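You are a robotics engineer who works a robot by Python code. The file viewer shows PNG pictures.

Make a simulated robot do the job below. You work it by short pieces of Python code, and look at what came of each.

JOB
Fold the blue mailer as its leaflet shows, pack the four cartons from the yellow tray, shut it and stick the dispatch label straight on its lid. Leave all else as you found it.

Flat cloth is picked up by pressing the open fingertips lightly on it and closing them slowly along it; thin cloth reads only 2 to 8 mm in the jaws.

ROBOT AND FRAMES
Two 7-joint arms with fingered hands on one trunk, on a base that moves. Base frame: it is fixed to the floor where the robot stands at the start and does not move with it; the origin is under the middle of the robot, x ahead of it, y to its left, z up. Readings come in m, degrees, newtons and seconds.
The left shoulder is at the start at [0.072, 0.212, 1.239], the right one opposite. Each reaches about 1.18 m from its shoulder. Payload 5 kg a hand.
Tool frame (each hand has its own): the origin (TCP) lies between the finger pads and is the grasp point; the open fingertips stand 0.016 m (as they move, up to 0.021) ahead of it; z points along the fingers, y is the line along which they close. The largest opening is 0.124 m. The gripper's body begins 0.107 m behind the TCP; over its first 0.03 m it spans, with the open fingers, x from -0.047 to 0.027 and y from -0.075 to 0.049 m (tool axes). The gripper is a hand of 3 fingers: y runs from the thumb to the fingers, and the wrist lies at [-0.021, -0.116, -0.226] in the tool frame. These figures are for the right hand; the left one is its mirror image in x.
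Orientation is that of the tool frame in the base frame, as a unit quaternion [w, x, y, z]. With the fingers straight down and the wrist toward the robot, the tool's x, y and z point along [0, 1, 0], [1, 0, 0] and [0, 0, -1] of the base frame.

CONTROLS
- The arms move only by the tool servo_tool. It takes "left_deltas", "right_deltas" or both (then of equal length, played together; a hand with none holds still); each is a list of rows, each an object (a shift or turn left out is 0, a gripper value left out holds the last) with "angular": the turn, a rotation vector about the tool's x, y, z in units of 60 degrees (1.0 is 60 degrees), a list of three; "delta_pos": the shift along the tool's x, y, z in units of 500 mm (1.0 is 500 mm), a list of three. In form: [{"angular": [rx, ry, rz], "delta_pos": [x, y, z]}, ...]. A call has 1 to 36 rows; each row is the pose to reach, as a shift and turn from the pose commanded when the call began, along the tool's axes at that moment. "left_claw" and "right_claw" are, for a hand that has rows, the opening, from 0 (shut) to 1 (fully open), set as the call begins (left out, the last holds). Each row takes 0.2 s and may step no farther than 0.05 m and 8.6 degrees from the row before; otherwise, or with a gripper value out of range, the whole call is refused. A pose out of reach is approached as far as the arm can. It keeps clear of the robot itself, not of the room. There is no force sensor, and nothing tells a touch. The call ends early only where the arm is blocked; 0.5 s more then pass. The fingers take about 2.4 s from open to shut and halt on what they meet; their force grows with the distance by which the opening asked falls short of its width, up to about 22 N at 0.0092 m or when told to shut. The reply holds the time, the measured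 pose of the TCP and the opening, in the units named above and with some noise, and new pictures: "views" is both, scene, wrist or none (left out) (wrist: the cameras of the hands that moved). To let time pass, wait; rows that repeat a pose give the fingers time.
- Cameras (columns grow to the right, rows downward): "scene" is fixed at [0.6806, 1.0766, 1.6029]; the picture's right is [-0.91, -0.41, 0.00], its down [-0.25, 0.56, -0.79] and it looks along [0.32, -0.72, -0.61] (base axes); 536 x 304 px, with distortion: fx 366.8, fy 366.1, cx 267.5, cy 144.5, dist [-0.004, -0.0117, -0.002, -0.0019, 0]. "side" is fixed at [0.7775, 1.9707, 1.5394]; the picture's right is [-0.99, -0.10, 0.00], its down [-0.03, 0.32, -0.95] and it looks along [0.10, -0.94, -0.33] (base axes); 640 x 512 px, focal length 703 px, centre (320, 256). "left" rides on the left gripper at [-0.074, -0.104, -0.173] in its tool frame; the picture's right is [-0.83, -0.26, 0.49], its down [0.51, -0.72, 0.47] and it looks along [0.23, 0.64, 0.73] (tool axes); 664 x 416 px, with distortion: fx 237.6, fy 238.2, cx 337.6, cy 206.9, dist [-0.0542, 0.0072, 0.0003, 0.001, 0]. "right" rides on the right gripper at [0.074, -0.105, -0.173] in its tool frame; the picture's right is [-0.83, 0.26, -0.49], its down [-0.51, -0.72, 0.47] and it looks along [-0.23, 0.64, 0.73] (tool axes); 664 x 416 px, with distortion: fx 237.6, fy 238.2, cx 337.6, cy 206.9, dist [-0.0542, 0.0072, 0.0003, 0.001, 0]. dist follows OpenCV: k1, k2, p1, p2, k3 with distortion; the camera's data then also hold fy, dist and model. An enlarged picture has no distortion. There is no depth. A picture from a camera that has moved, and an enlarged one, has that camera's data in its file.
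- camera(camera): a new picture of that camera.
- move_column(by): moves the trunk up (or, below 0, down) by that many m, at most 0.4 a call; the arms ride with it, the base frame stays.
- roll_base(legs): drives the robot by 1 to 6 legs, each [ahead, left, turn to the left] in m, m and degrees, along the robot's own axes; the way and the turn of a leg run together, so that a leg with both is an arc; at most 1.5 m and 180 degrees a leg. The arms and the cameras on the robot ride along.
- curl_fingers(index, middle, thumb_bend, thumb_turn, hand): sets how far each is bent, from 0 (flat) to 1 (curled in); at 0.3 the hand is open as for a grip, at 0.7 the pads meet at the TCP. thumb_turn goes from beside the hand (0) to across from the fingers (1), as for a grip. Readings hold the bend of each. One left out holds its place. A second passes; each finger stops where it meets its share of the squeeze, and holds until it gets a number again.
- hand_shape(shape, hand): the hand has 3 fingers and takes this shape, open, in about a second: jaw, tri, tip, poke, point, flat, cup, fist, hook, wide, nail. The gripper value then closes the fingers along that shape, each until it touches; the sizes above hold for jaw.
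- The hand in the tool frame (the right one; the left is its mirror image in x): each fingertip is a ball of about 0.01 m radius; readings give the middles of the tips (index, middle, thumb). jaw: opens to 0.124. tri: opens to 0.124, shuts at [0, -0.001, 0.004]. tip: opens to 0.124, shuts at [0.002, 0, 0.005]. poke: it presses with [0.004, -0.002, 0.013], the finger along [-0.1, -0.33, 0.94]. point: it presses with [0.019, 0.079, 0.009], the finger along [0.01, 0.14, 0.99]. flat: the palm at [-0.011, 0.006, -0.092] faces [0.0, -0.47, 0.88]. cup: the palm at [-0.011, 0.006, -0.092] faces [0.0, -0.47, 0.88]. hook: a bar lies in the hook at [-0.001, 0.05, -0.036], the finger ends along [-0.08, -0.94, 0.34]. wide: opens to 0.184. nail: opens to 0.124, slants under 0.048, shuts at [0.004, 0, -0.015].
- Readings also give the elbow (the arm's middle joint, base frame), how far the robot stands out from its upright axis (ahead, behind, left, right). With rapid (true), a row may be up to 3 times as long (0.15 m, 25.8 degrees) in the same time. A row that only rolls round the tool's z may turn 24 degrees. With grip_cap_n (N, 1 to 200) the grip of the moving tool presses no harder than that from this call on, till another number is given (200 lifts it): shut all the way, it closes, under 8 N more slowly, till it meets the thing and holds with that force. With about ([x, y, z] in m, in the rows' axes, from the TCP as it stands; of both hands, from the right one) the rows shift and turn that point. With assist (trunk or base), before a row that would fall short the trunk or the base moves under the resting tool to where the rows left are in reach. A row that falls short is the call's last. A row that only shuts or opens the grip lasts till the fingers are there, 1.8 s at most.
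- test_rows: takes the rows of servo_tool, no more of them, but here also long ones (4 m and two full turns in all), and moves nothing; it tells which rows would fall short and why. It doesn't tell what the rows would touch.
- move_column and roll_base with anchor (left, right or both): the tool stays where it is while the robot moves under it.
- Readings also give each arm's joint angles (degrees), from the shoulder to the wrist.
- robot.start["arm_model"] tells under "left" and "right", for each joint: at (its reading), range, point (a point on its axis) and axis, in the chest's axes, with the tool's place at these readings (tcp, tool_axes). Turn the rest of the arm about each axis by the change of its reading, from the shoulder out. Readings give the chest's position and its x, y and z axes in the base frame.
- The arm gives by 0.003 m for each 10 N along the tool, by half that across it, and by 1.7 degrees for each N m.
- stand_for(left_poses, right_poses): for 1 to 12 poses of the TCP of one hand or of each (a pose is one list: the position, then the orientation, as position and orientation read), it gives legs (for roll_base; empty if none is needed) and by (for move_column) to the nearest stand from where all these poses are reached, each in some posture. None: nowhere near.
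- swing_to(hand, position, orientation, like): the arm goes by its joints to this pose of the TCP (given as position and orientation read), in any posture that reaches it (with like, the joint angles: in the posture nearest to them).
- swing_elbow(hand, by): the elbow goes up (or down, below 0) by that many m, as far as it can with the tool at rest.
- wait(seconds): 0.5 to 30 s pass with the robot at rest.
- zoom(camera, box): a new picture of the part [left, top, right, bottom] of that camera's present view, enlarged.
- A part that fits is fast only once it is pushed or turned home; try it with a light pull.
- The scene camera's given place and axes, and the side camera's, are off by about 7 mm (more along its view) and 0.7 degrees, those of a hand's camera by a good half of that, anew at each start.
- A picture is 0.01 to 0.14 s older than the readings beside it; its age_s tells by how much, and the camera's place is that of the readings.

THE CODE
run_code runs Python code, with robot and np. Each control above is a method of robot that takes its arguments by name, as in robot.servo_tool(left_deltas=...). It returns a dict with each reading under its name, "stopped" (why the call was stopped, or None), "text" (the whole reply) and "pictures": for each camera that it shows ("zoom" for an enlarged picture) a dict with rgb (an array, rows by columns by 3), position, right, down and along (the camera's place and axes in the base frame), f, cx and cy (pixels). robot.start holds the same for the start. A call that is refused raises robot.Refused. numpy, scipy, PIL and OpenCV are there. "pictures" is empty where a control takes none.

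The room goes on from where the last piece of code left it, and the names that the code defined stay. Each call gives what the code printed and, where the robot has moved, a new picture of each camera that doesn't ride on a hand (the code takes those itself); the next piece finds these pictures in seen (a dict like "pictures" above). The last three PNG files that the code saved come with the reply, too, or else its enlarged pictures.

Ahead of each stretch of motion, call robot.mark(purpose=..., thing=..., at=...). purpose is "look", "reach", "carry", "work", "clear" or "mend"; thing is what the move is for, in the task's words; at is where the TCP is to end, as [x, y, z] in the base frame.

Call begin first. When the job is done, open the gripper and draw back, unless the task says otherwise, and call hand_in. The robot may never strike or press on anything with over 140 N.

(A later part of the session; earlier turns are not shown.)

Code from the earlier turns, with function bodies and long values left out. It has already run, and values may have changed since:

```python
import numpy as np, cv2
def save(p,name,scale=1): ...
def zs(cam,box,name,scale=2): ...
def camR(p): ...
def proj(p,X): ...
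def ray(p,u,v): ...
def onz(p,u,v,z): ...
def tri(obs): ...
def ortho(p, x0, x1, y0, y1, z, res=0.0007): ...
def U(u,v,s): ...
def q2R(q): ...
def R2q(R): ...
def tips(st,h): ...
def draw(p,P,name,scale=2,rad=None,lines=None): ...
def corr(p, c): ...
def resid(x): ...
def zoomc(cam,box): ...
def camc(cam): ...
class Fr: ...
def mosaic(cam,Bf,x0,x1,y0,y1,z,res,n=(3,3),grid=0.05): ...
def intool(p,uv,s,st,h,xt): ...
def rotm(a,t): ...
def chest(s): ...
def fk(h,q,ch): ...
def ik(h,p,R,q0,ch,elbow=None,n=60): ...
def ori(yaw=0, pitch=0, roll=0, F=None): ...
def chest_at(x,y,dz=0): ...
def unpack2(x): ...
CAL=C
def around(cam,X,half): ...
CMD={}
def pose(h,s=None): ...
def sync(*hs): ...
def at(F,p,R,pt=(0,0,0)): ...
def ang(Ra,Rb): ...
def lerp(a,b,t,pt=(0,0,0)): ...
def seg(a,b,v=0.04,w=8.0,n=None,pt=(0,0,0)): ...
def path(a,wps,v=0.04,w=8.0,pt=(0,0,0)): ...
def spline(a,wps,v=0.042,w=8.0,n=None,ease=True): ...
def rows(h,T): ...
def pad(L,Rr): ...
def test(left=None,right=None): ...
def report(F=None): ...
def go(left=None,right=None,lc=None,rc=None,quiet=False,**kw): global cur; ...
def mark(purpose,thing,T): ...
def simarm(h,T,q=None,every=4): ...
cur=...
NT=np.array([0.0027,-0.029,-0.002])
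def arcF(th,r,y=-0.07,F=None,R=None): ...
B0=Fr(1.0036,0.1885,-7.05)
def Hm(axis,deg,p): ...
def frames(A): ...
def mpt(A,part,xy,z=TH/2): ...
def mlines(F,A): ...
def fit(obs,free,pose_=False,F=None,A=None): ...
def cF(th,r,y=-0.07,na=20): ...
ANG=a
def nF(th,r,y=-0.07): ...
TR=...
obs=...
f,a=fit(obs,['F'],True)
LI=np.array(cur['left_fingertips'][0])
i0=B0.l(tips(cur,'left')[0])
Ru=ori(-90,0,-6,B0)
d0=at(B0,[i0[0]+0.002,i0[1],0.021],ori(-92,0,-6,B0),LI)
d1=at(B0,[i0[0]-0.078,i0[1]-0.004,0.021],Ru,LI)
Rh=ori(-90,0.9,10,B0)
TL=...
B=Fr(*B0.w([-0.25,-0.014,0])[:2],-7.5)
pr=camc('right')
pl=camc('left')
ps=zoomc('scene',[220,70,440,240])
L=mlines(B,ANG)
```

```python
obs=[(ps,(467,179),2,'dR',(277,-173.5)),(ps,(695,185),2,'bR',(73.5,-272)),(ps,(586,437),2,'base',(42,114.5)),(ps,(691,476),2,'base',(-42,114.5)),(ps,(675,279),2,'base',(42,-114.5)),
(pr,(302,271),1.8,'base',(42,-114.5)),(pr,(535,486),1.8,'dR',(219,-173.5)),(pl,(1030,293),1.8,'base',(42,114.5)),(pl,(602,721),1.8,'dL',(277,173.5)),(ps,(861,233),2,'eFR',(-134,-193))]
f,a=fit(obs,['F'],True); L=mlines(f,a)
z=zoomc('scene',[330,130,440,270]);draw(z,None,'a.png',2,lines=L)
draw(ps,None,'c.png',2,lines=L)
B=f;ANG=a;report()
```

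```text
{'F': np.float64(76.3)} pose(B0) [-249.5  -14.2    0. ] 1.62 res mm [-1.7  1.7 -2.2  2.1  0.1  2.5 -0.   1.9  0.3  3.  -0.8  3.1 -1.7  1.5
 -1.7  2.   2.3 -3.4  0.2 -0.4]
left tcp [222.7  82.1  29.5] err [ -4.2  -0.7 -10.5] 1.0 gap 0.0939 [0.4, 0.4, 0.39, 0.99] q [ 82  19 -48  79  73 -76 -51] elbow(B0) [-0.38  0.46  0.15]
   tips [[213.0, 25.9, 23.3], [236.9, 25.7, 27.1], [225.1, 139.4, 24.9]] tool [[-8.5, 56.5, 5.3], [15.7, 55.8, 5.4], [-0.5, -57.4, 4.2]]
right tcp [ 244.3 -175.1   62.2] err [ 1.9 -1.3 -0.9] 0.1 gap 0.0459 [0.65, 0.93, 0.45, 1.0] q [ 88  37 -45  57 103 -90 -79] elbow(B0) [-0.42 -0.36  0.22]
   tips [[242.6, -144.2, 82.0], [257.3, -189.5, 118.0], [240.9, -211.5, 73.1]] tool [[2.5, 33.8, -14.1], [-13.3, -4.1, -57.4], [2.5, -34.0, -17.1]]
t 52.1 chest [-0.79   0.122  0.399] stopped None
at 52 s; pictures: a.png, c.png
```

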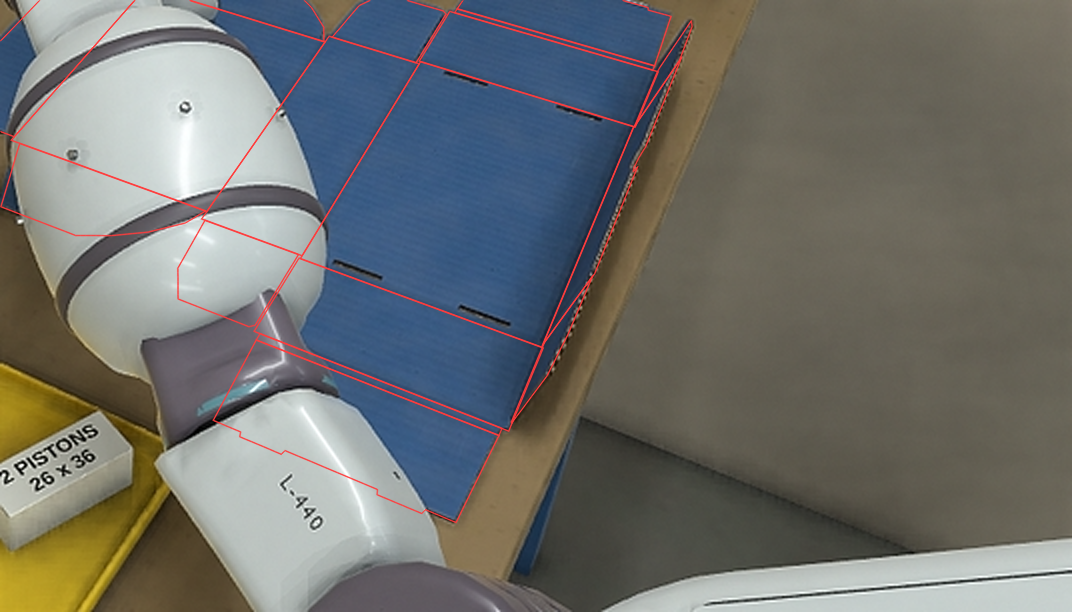

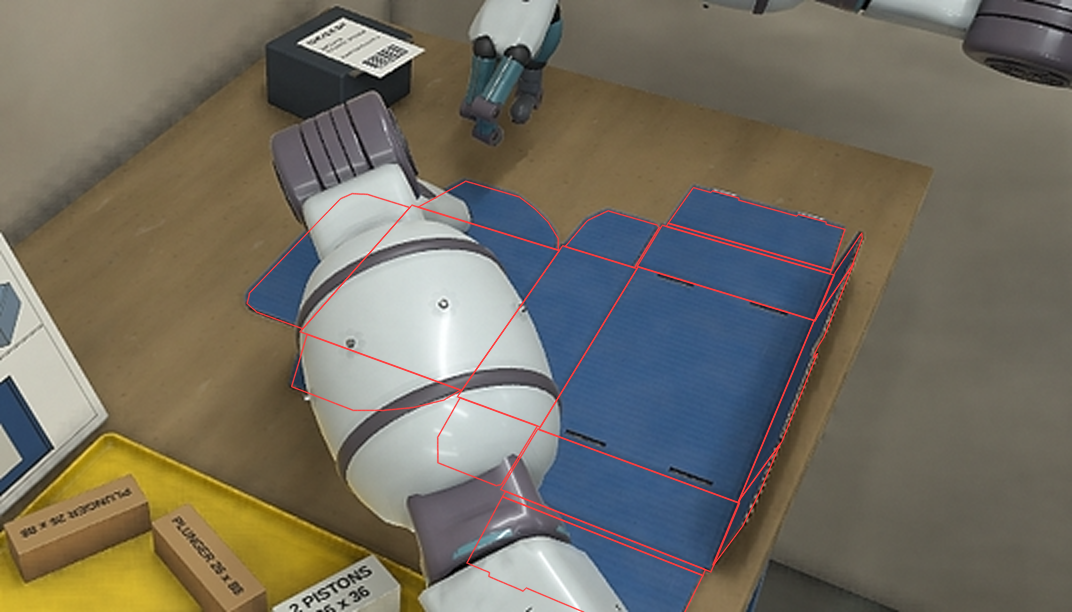

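```python
_corr=corr
def corrz(p,cam):
    q=_corr(p,CAL[cam]); q['position']=q['position']+np.array([0,0,-0.002]); return q
def zoomc(cam,box): return corrz(robot.zoom(camera=cam,box=box)['pictures']['zoom'],cam)
def camc(cam): return corrz(robot.camera(camera=cam)['pictures'][cam],cam)
pr=camc('right');pl=camc('left');ps=zoomc('scene',[220,70,440,240])
obs=[(ps,(467,179),2,'dR',(277,-173.5)),(ps,(695,185),2,'bR',(73.5,-272)),(ps,(586,437),2,'base',(42,114.5)),(ps,(691,476),2,'base',(-42,114.5)),(ps,(675,279),2,'base',(42,-114.5)),
(pr,(302,271),1.8,'base',(42,-114.5)),(pr,(535,486),1.8,'dR',(219,-173.5)),(pl,(1030,293),1.8,'base',(42,114.5)),(pl,(602,721),1.8,'dL',(277,173.5)),(ps,(861,233),2,'eFR',(-134,-193))]
B,ANG=fit(obs,['F'],True)
sync('left','right')
LI=np.array(cur['left_fingertips'][0])
Rh=ori(-90,0.3,10)
hold=at(B,[0.225,0.028,0.0105],Rh,LI)
Rd=ori(90,10,0)
n0=at(B,[0.243,-0.184,-0.002],Rd,NT)
TL=path(CMD['left'],[(hold[0]+[0,0,0.004],Rh,0.006),(*hold,0.002)])
TR=path(CMD['right'],[(n0[0]+[0,0,0.015],Rd,0.025),(n0[0]+[0,0,0.004],Rd,0.006),(*n0,0.002)])
mark('reach','side flap of the lid',TR)
go(TL,TR)
X=B.w([0.243,-0.175,0.01])
draw(around('scene',X,0.04),tips(cur,'right'),'a.png',2,lines=mlines(B,ANG))
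draw(around('right',X,0.06),tips(cur,'right'),'b.png',1.6,lines=mlines(B,ANG))
```

```text
{'F': np.float64(76.4)} pose(B0) [-249.6  -13.2    0. ] 1.53 res mm [-1.5  0.4 -1.6  1.  -0.1  1.6 -0.1  1.2  0.6  2.  -0.4  1.2 -1.   0.1
 -0.9  1.5  1.  -2.5  0.7 -1.4]
left tcp [233.   83.5  20.6] err [ 0.5 -1.   3.7] 0.5 gap 0.0949 [0.4, 0.4, 0.39, 0.99] q [ 82  19 -48  79  71 -74 -50] elbow(B0) [-0.38  0.46  0.14]
   tips [[225.4, 27.0, 14.4], [249.3, 27.6, 18.6], [233.4, 140.9, 15.9]] tool [[-8.5, 56.5, 5.3], [15.7, 55.8, 5.4], [-0.5, -57.4, 4.2]]
right tcp [ 2.443e+02 -1.574e+02  2.000e-01] err [-1.4 -2.3 -0.9] 0.3 gap 0.0458 [0.65, 0.93, 0.45, 1.0] q [ 85  34 -45  54 101 -88 -83] elbow(B0) [-0.42 -0.34  0.2 ]
   tips [[242.0, -126.6, 20.0], [257.7, -171.5, 56.0], [241.7, -193.9, 11.2]] tool [[2.5, 33.8, -14.1], [-13.3, -4.1, -57.4], [2.5, -34.0, -17.1]]
t 53.8 chest [-0.79   0.122  0.399] stopped None
at 54 s; pictures: scene, side, a.png, b.png
```

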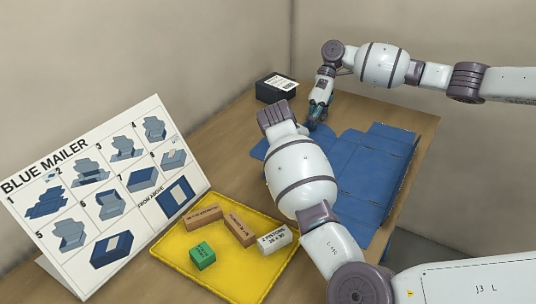

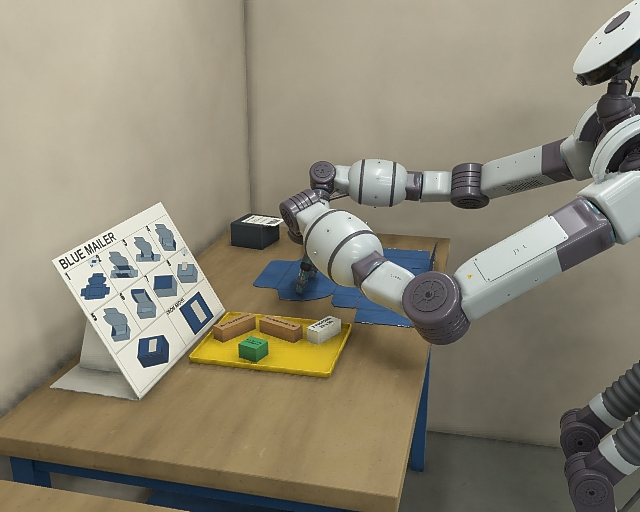

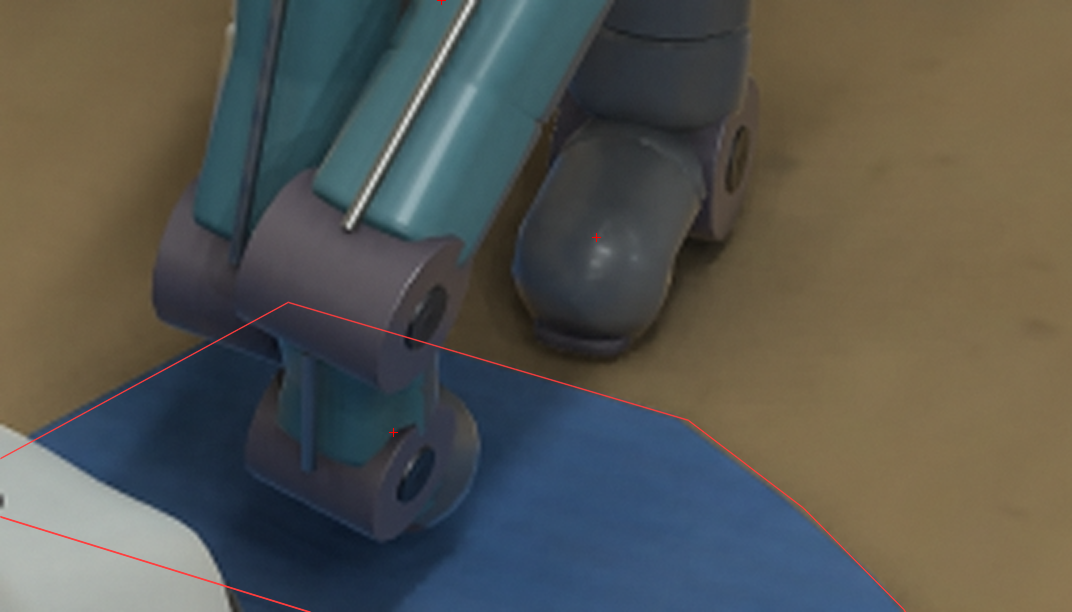

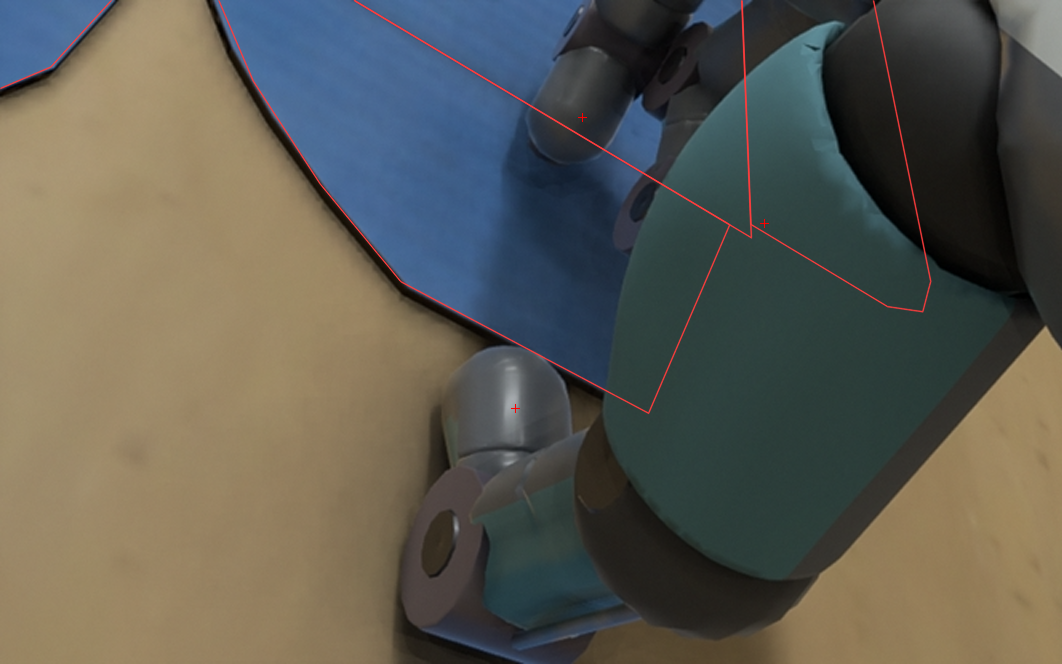

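```python
hold2=(CMD['left'][0]+[0,0,-0.0045],CMD['left'][1])
def nD(th,r,x=0.243):
    t=np.radians(th); return at(B,[x,-0.1095-r*np.cos(t)+0.0015,-0.0015+r*np.sin(t)+0.002*min(1,th/30)],Rd,NT)
TL=seg(CMD['left'],hold2,n=2)
TR=[CMD['right']]*2+seg(CMD['right'],nD(0,0.061),n=5)+[nD(t,0.061) for t in (0,3,7,12,18,26,35,45,55,65,75,80)]+[nD(78,0.068),nD(65,0.080),nD(50,0.088)]
mark('work','side flap of the lid',TR)
go(TL,TR)
X=B.w([0.243,-0.15,0.03])
pb=around('scene',X,0.07);draw(pb,tips(cur,'right'),'a.png',2)
pr=camc('right');draw(pr,tips(cur,'right'),'b.png',1.8)
pl=around('left',X,0.09);draw(pl,tips(cur,'right'),'c.png',1.6)
```

```text
left tcp [232.6  83.8  20.5] err [ 0.1 -0.8  8.1] 0.6 gap 0.0924 [0.4, 0.41, 0.4, 0.99] q [ 81  19 -48  79  71 -74 -50] elbow(B0) [-0.38  0.46  0.14]
   tips [[225.1, 27.2, 14.5], [248.3, 29.0, 18.5], [232.9, 138.5, 15.5]] tool [[-8.5, 56.5, 5.3], [15.1, 54.7, 5.5], [-0.5, -54.8, 4.3]]
right tcp [ 244.2 -137.1   70.7] err [-1.5 -1.5 -0.3] 0.3 gap 0.0456 [0.65, 0.93, 0.45, 1.0] q [ 89  36 -45  59 102 -90 -76] elbow(B0) [-0.41 -0.35  0.22]
   tips [[241.8, -106.3, 90.5], [257.5, -151.3, 126.5], [240.9, -173.3, 81.7]] tool [[2.5, 33.8, -14.1], [-13.3, -4.1, -57.4], [3.1, -33.7, -17.2]]
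t 58.8 chest [-0.793  0.123  0.399] stopped None
at 59 s; pictures: scene, side, a.png, b.png, c.png
```

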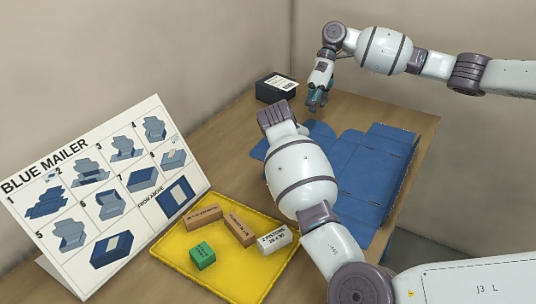

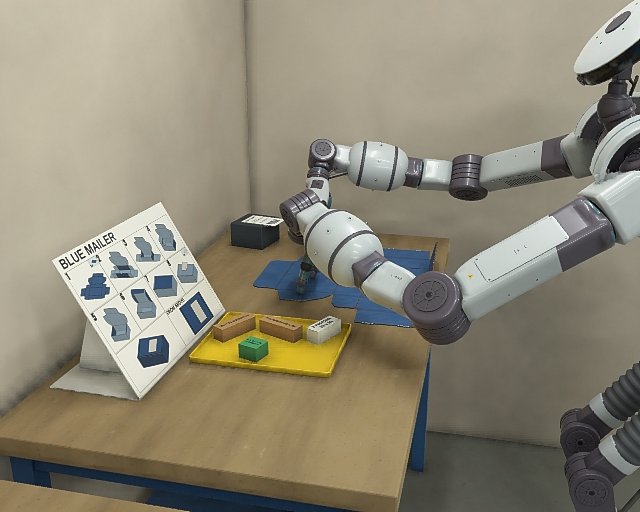

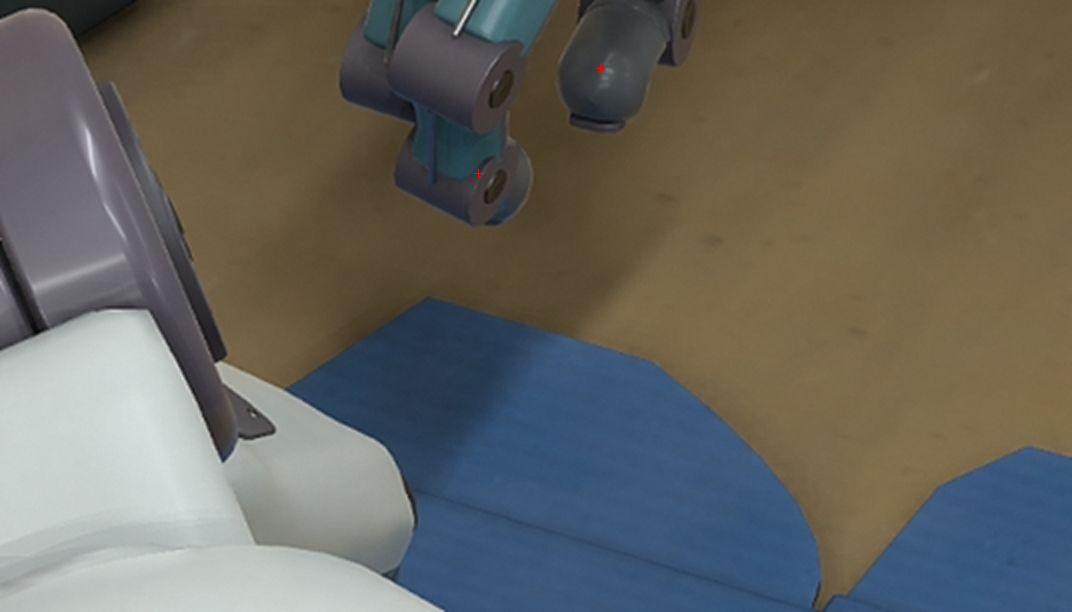

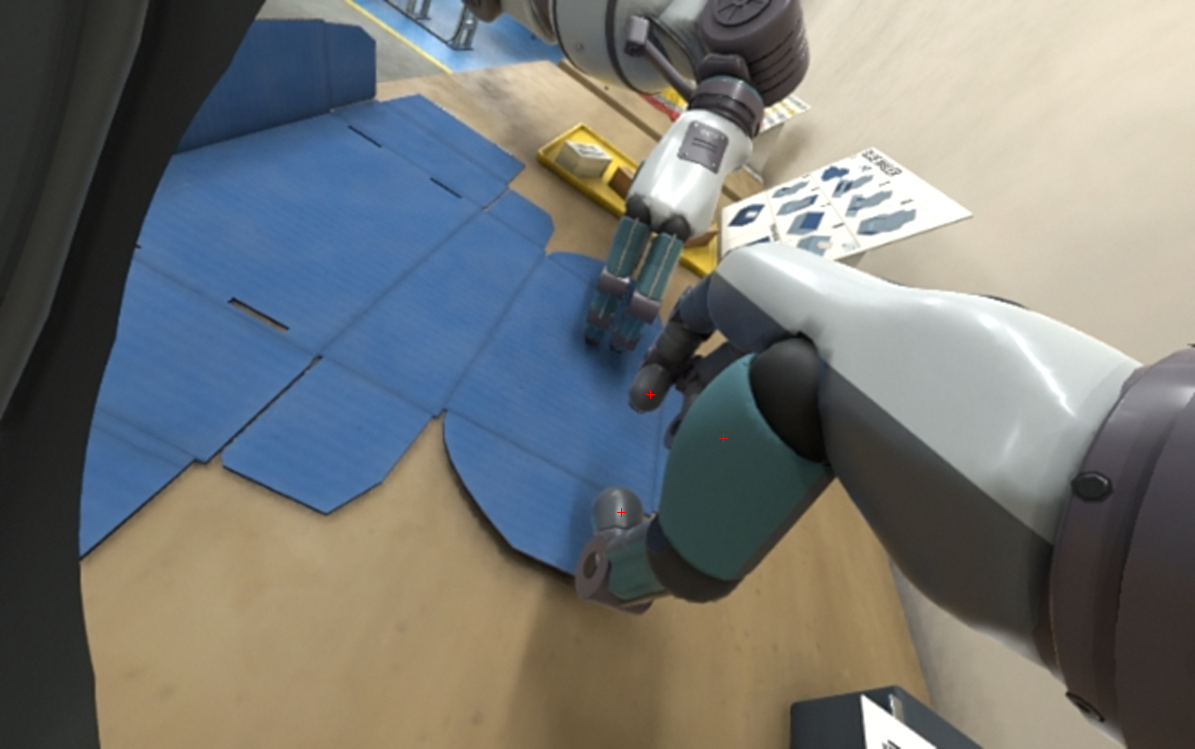

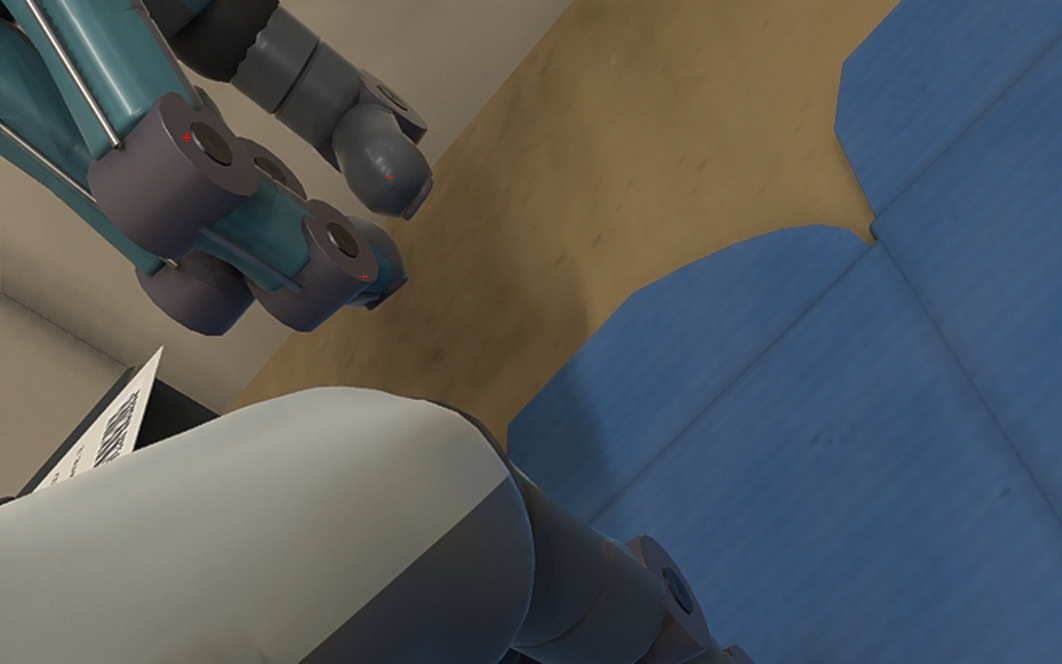

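```python
obs=[(pb,(429,296),2,'dR',(277,-173.5)),(pb,(653,361),2,'dR',(219,-173.5)),(pb,(1029,446),2,'eKR',(134,-193)),(pb,(939,485),2,'eKR',(146,-168)),
(pr,(512,546),1.8,'dR',(219,-173.5)),(pr,(328,513),1.8,'eKR',(134,-193)),(pr,(259,312),1.8,'base',(42,-114.5)),(pl,(631,294),1.6,'dR',(219,-173.5)),(pl,(509,424),1.6,'dR',(277,-173.5)),(pl,(843,62),1.6,'eKR',(134,-193)),(pr,(446,187),1.8,'base',(42,114.5))]
f,a=fit(obs,['dR'],True)
z=around('right',B.w([0.21,-0.165,0.0]),0.03);draw(z,None,'a.png',1.6,lines=mlines(f,a))
z=around('side',B.w([0.24,-0.1,0.02]),0.08);draw(z,None,'b.png',1.6)
```

```text
{'dR': np.float64(8.4)} pose(B0) [-249.6  -12.7    0. ] 1.83 res mm [-0.2 -1.3  0.5 -1.2 -0.3 -0.1  0.3  0.3  0.7 -1.  -0.4  0.7  0.4  2.3
  2.3 -0.2  1.2  0.4  2.2  2.4 -0.   0.3]
at 59 s; pictures: a.png, b.png
```

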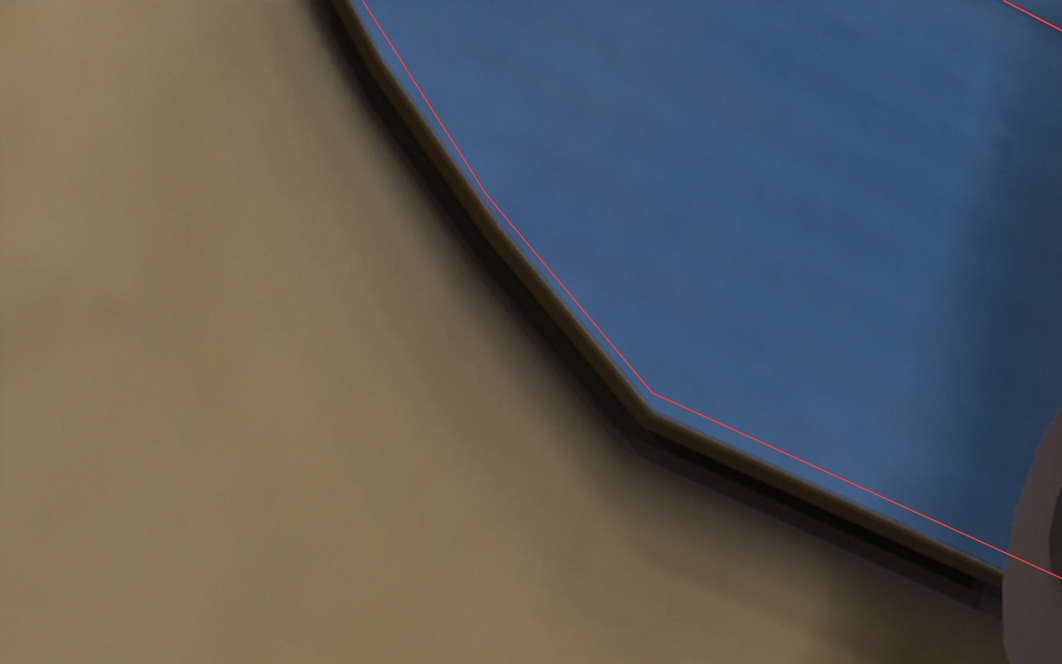

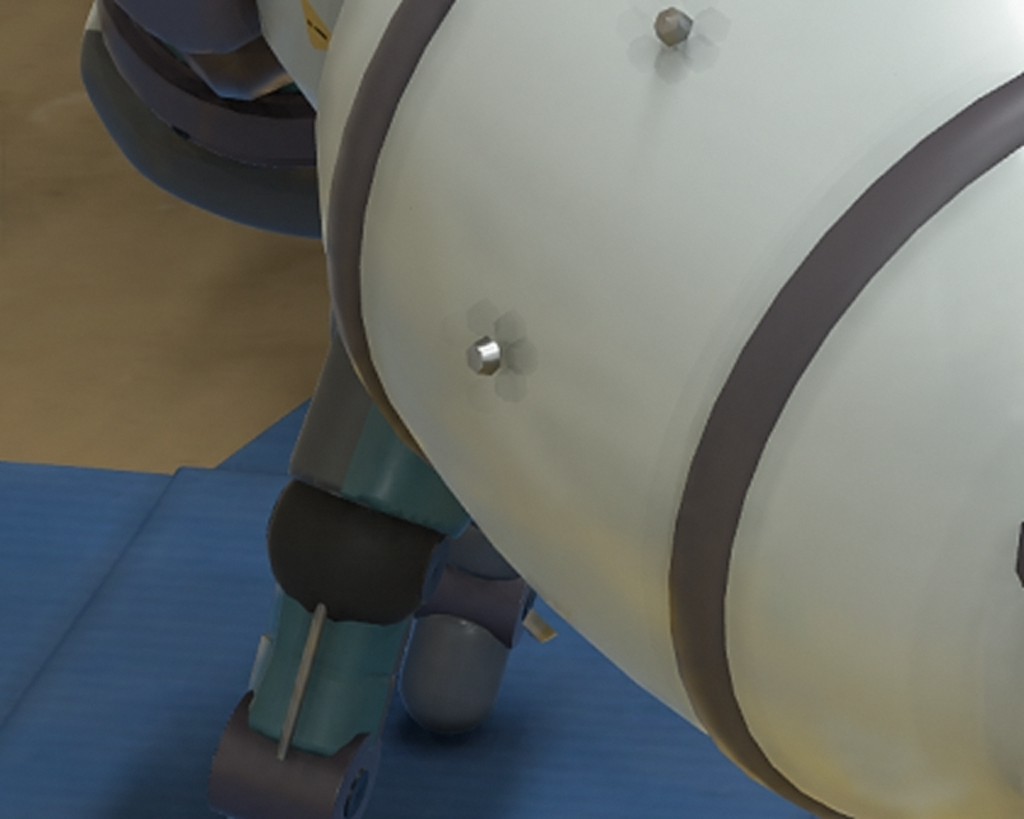

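```python
B=Fr(*B0.w([-0.2496,-0.013,0])[:2],B0.deg+1.65); ANG['dR']=7
TC=np.array([0.003,-0.0225,-0.0155])
Rd=ori(90,18,0)
a1=at(B,[0.245,-0.192,0.0125],Rd,TC)
TR=spline(CMD['right'],[(a1[0]+B.R@[0,-0.004,0.03],Rd),a1],v=0.02)
TL=[(CMD['left'][0]+[0,0,0.003],CMD['left'][1])]
mark('reach','side flap of the lid',TR)
go(TL,TR,rc=0.18)
X=B.w([0.243,-0.175,0.01])
draw(around('right',X,0.06),tips(cur,'right'),'b.png',1.6,lines=mlines(B,ANG))
draw(around('scene',X,0.04),tips(cur,'right'),'a.png',2,lines=mlines(B,ANG))
```

```text
left tcp [233.3  82.6  20.3] err [ 0.6 -1.2  4.9] 0.5 gap 0.0927 [0.4, 0.41, 0.4, 0.99] q [ 81  19 -48  78  71 -74 -50] elbow(B0) [-0.38  0.46  0.14]
   tips [[225.7, 26.0, 14.2], [249.1, 27.2, 18.6], [233.7, 139.4, 15.1]] tool [[-8.5, 56.5, 5.3], [15.3, 55.3, 5.2], [-0.6, -56.9, 4.5]]
right tcp [ 244.8 -170.1    4.4] err [-3.2 -4.2 -0.3] 0.3 gap 0.0218 [0.73, 0.94, 0.5, 1.0] q [ 85  34 -43  48 107 -90 -89] elbow(B0) [-0.41 -0.34  0.19]
   tips [[239.9, -158.2, 24.6], [257.7, -191.8, 59.2], [241.7, -195.7, 15.5]] tool [[4.9, 17.5, -15.6], [-13.0, -3.8, -58.8], [3.0, -21.0, -18.4]]
t 60.3 chest [-0.792  0.123  0.401] stopped None
at 60 s; pictures: scene, side, b.png, a.png
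```

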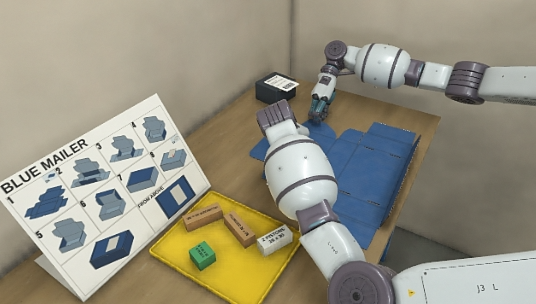

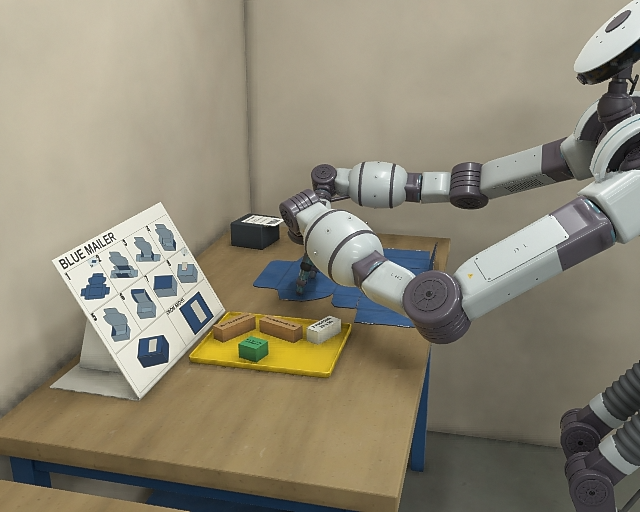

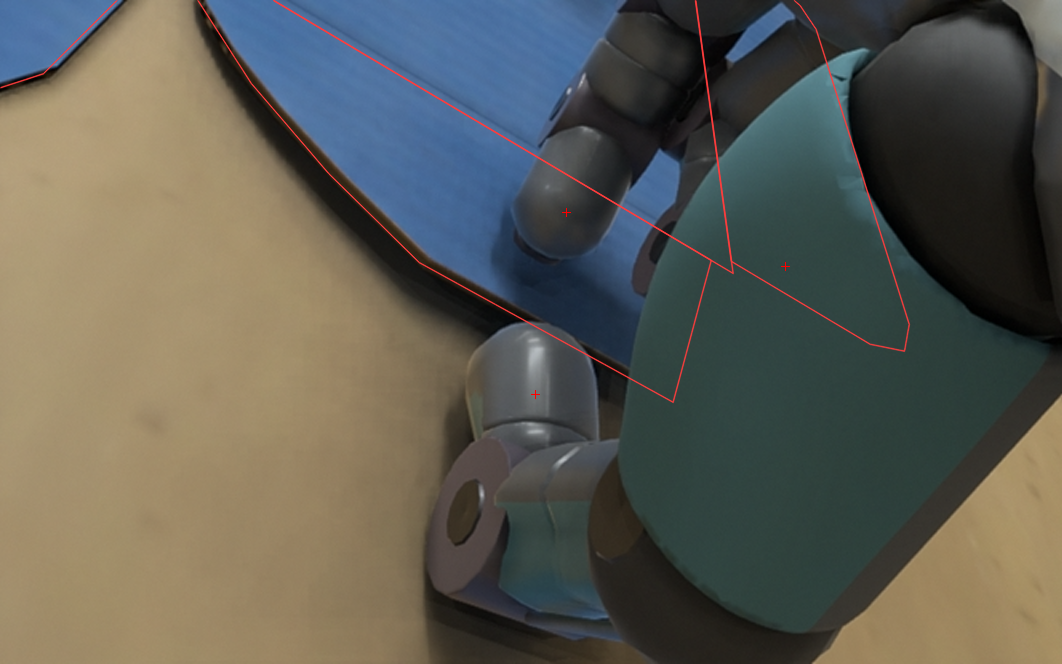

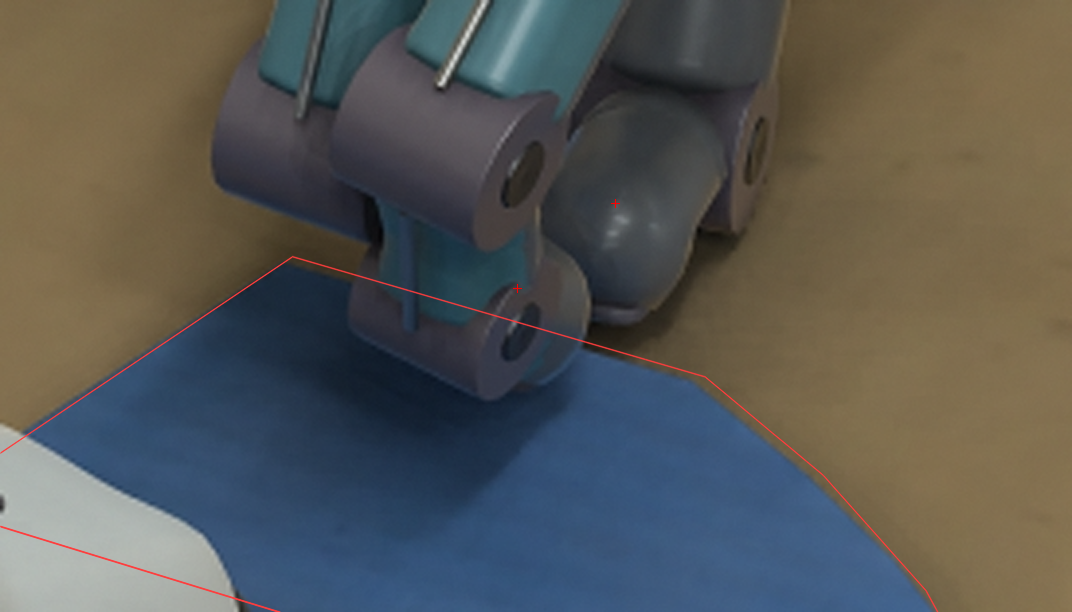

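```python
TC=np.array([0.003,-0.021,-0.0184]); OFF=np.array([0.003,0.003,0.0])
R22=ori(90,22,0); CP=TC+0.0105*(R22.T@B.R@np.array([0,np.cos(np.radians(18)),-np.sin(np.radians(18))]))
def cD(th,r,pit,x=0.243):
    t=np.radians(th); return at(B,OFF+[x,-0.1095-r*np.cos(t),0.0012+r*np.sin(t)],ori(90,pit,0),CP)
def fD(th,r,pit,x=0.243,d=0.0117,pt=None):
    t=np.radians(th); return at(B,OFF+[x,-0.1095-r*np.cos(t)-d*np.sin(t),0.0012+r*np.sin(t)-d*np.cos(t)],ori(90,pit,0),TC if pt is None else pt)
a2=at(B,OFF+[0.243,-0.189,0.0113],R22,TC);a3=at(B,OFF+[0.243,-0.1795,0.0113],R22,TC)
TR=seg(CMD['right'],a2,n=2,pt=TC)+seg(a2,a3,n=3)
TR+=[cD(*k) for k in [(10,0.0605,22),(16,0.0605,22),(24,0.0605,23),(33,0.0605,24),(43,0.0605,26),(53,0.0605,28),(63,0.0605,30),(70,0.060,32)]]
TR+=[fD(*k) for k in [(71,0.060,32),(69,0.056,30),(65,0.053,28)]]
mark('work','side flap of the lid',TR)
go(None,TR)
X=B.w([0.243,-0.14,0.04])
pr=around('right',X,0.06);draw(pr,tips(cur,'right'),'b.png',1.6)
pb=around('scene',X,0.06);draw(pb,tips(cur,'right'),'a.png',2)
pl=around('left',X,0.07);draw(pl,tips(cur,'right'),'c.png',1.6)
```

```text
left tcp [233.5  81.5  20.1] err [ 0.8 -2.3  4.7] 0.7 gap 0.0923 [0.41, 0.41, 0.39, 0.99] q [ 81  19 -48  79  71 -74 -50] elbow(B0) [-0.38  0.46  0.14]
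   tips [[226.5, 26.4, 14.3], [249.4, 26.1, 18.6], [233.8, 138.3, 14.7]] tool [[-8.0, 55.0, 5.3], [15.3, 55.3, 5.2], [-0.6, -56.9, 4.5]]
right tcp [ 248.8 -114.2   39.3] err [-0.2 -1.9  1.4] 0.2 gap 0.0223 [0.72, 0.93, 0.5, 1.0] q [ 84  32 -39  50 113 -90 -86] elbow(B0) [-0.42 -0.33  0.18]
   tips [[243.5, -102.6, 62.3], [261.8, -144.2, 88.3], [246.0, -141.3, 42.9]] tool [[5.2, 21.0, -14.9], [-13.0, -3.7, -57.3], [2.8, -22.3, -15.8]]
t 63.9 chest [-0.791  0.123  0.398] stopped None
at 64 s; pictures: scene, side, b.png, a.png, c.png
```

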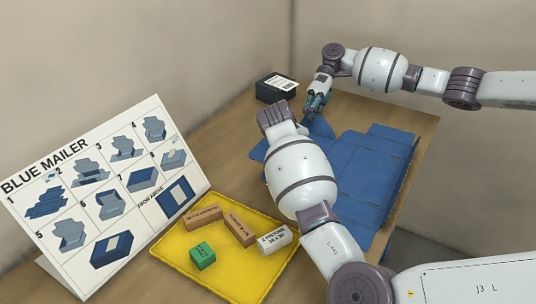

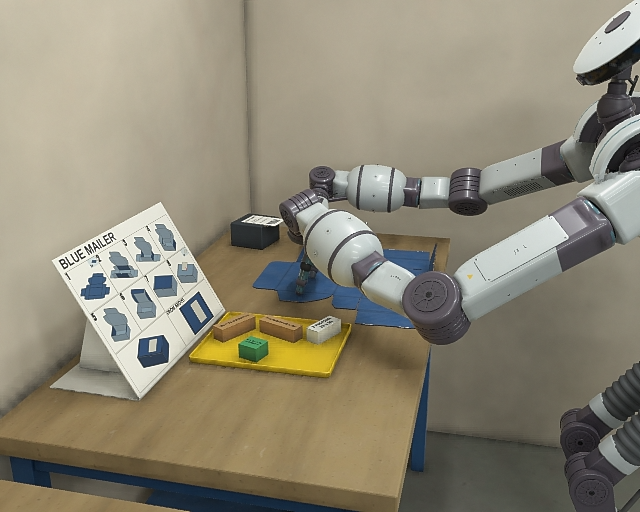

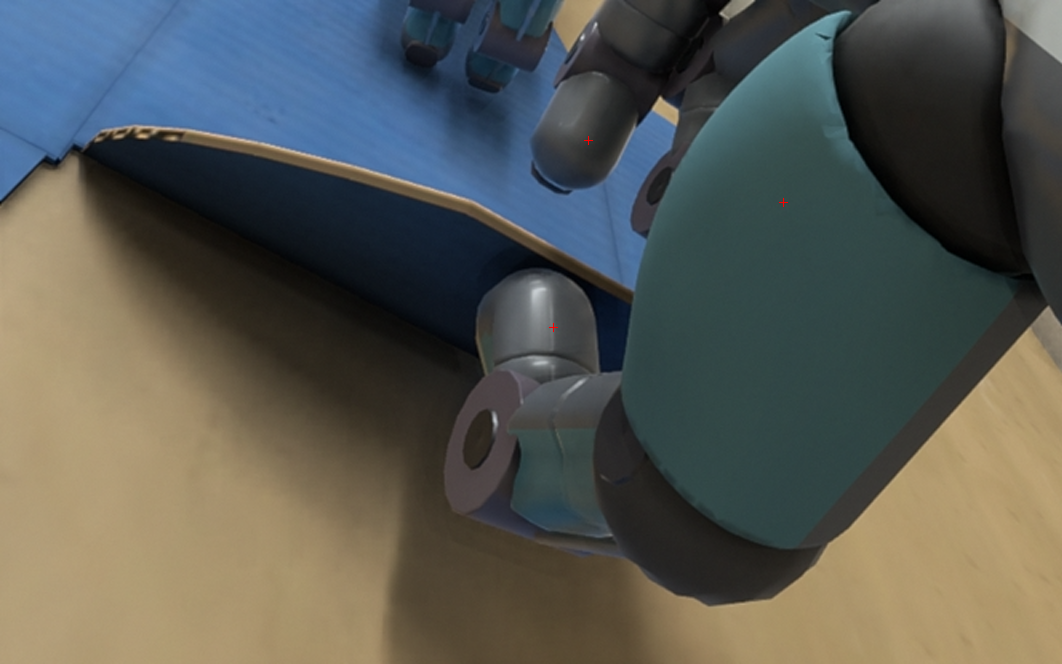

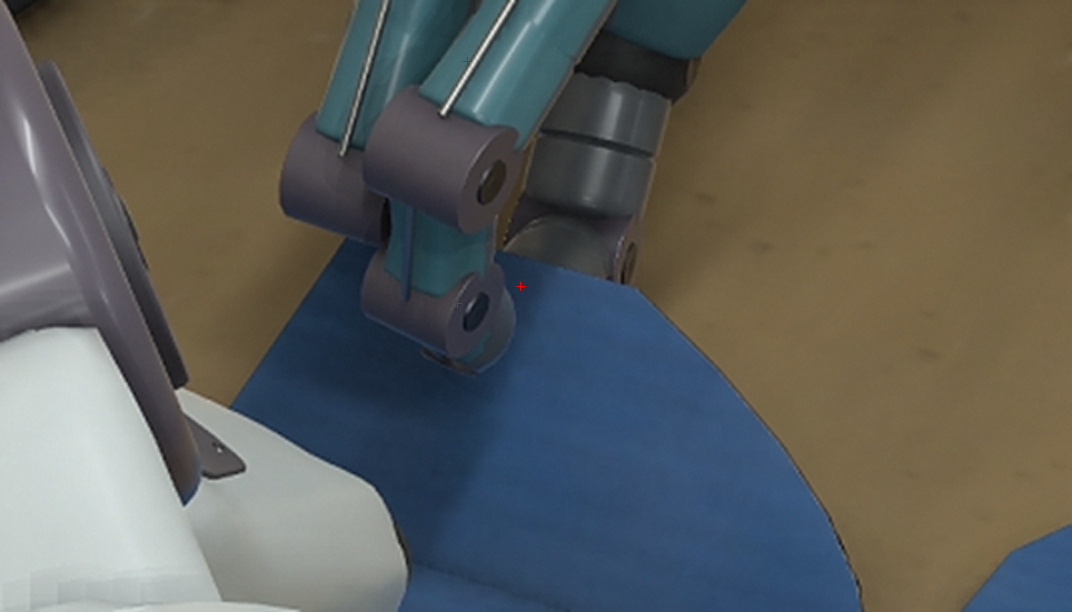

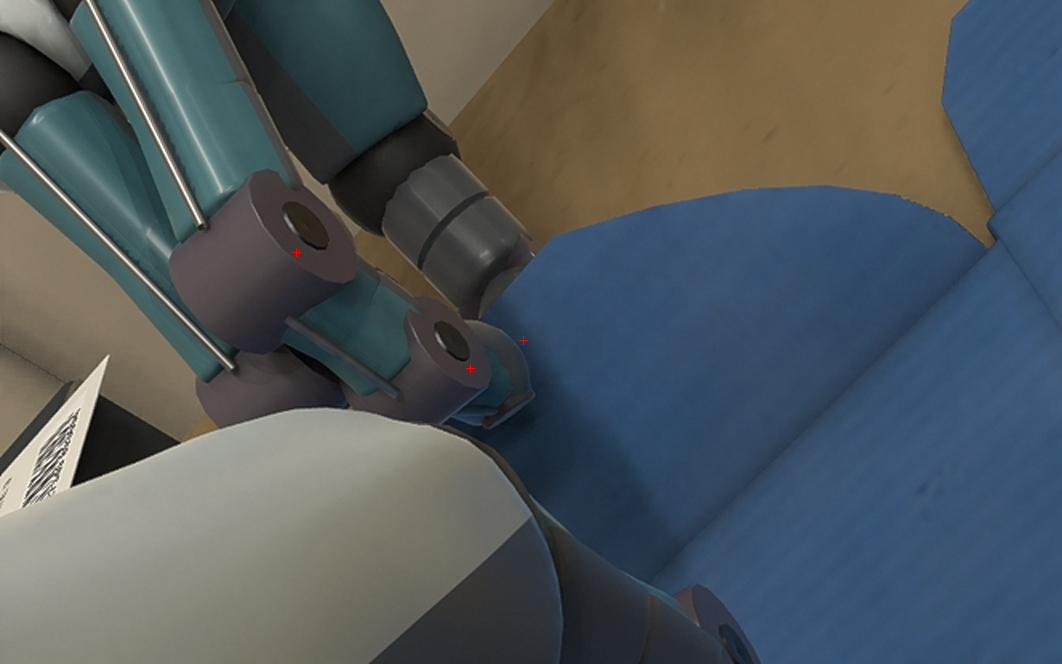

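```python
PP=np.array([0.004,0.0,-0.015])
OFF=np.array([0.001,0.002,-0.001])
TR=seg(CMD['right'],fD(62,0.0535,28,x=0.245,d=0.0,pt=PP),n=4)+[fD(62,0.0535,28,x=0.245,d=0.0,pt=PP)]*3
LI=np.array([-0.0085,0.0711,0.003])
Rk=ori(-10,15,8)
kup=at(B,[-0.02,0.0,0.025],Rk,LI)
pL,RL=CMD['left']
TL=spline(CMD['left'],[(pL+[0,0,0.04],RL),at(B,[0.08,0.04,0.12],ori(-55,5,8),LI),at(B,[-0.015,0.0,0.125],ori(-15,12,8),LI),at(B,[-0.02,0.0,0.07],Rk,LI),kup])
print(len(TL));simarm('left',TL);test(TL,TR)
```

```text
16
0 [ 83.  19. -48.  79.  71. -75. -49.] 0.0 elbow [-0.38  0.46  0.15] fore [-0.17  0.3   0.22]
4 [ 77.  28. -46. 108.  57. -78. -10.] 0.0 elbow [-0.42  0.53  0.13] fore [-0.28  0.33  0.25]
8 [ 70.  26. -50. 133.  29. -94.  29.] 0.0 elbow [-0.45  0.51  0.08] fore [-0.41  0.3   0.23]
12 [  66.   10.  -63.  136.   -4. -115.   48.] 0.0236 elbow [-0.46  0.39  0.03] fore [-0.48  0.18  0.2 ]
15 [  60.   15.  -71.  131.  -15. -109.   55.] 0.0 elbow [-0.51  0.42 -0.  ] fore [-0.51  0.18  0.12]
every row is in reach
left fingertips at the last pose, as now bent (base frame): [[0.721, 0.211, 0.868], [0.727, 0.234, 0.871], [0.62, 0.252, 0.841]]
right fingertips at the last pose, as now bent (base frame): [[0.986, 0.068, 0.907], [1.0, 0.025, 0.932], [0.985, 0.029, 0.887]]
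at 64 s; pictures: scene, side
```

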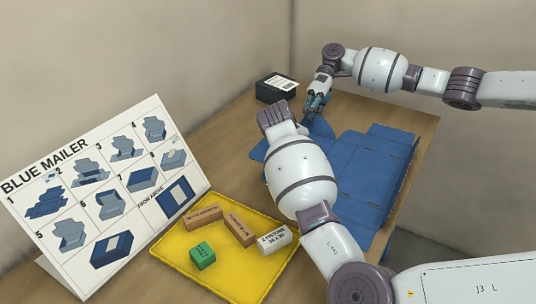

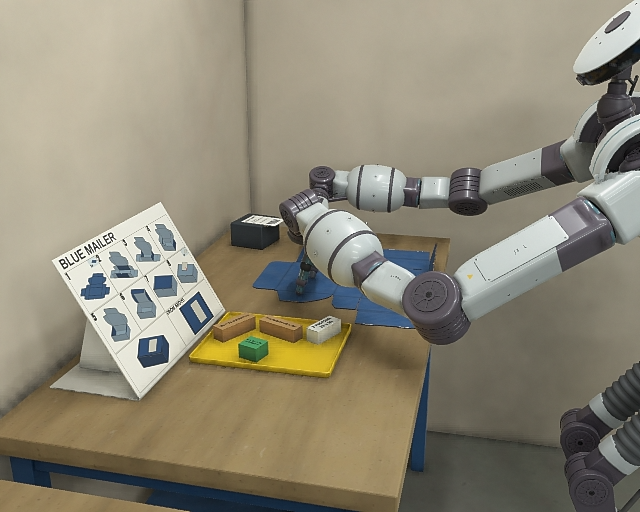

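```python
Rk=ori(-25,15,8)
kup=at(B,[-0.025,0.0,0.024],Rk,LI)
TL=spline(CMD['left'],[(pL+[0,0,0.04],RL),at(B,[0.08,0.04,0.115],ori(-60,5,8),LI),at(B,[-0.02,0.0,0.118],ori(-30,12,8),LI),at(B,[-0.025,0.0,0.07],Rk,LI),kup])
simarm('left',TL)
mark('reach','side flap of the lid',TR)
go(None,TR,rc=0.0,grip_cap_n=5)
mark('reach','base of the blue mailer',TL)
go(TL,None,lc=1.0)
X=B.w([0.243,-0.14,0.04])
pr=around('right',X,0.06);draw(pr,tips(cur,'right'),'b.png',1.6)
ps=zoomc('scene',[240,70,450,260]);draw(ps,tips(cur,'left'),'a.png',2,lines=mlines(B,dict(ANG,dR=62)))
pl=camc('left');draw(pl,tips(cur,'right'),'c.png',1.6)
```

```text
0 [ 83.  19. -48.  79.  71. -75. -49.] 0.0 elbow [-0.38  0.46  0.15] fore [-0.17  0.3   0.22]
4 [ 77.  28. -45. 108.  59. -77. -13.] 0.0 elbow [-0.42  0.53  0.13] fore [-0.28  0.34  0.25]
8 [ 68.  26. -51. 135.  28. -93.  28.] 0.0 elbow [-0.46  0.51  0.07] fore [-0.43  0.29  0.22]
12 [ 59.  22. -66. 136.  -4. -97.  46.] 0.0 elbow [-0.51  0.48  0.01] fore [-0.5   0.24  0.13]
13 [ 58.  23. -67. 135.  -6. -95.  46.] 0.0 elbow [-0.52  0.48  0.01] fore [-0.5   0.25  0.12]
left tcp [233.6  81.5  20. ] err [ 0.9 -2.3  4.6] 0.7 gap 0.0924 [0.41, 0.41, 0.39, 0.99] q [ 81  19 -48  79  71 -74 -50] elbow(B0) [-0.38  0.46  0.14]
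   tips [[226.6, 26.4, 14.2], [249.5, 26.2, 18.5], [233.9, 138.3, 14.6]] tool [[-8.0, 55.0, 5.3], [15.3, 55.3, 5.2], [-0.6, -56.9, 4.5]]
right tcp [ 250.2 -127.6   32.7] err [ 0.2 -2.  -1.5] 0.2 gap 0.0039 [0.76, 0.96, 0.5, 1.0] q [ 84  31 -39  47 113 -91 -88] elbow(B0) [-0.41 -0.32  0.19]
   tips [[243.0, -129.2, 48.3], [262.8, -161.3, 86.5], [247.7, -150.7, 39.4]] tool [[7.2, 5.8, -14.6], [-12.5, -4.8, -63.3], [2.6, -17.4, -16.7]]
t 65.8 chest [-0.791  0.123  0.398] stopped None
left tcp [-81.9  36.8   9.1] err [ 1.6 -2.1 -0.7] 0.4 gap 0.1215 [0.31, 0.3, 0.3, 0.97] q [ 56  22 -66 135  -7 -94  45] elbow(B0) [-0.54  0.48 -0.  ]
   tips [[-23.6, -2.0, 22.6], [-12.3, 19.6, 24.7], [-144.7, 68.2, -11.6]] tool [[-8.8, 70.7, 3.9], [15.6, 71.5, 5.5], [-0.8, -73.1, 1.6]]
right tcp [ 250.5 -127.6   33. ] err [ 0.5 -2.  -1.2] 0.2 gap 0.0004 [0.76, 0.99, 0.5, 1.0] q [ 84  31 -39  47 113 -91 -88] elbow(B0) [-0.41 -0.33  0.19]
   tips [[243.3, -129.4, 48.6], [263.4, -164.0, 92.1], [246.9, -149.5, 39.2]] tool [[7.2, 5.8, -14.6], [-13.0, -4.2, -69.3], [3.6, -16.4, -15.8]]
t 69.0 chest [-0.791  0.123  0.398] stopped None
at 69 s; pictures: scene, side, b.png, a.png, c.png
```

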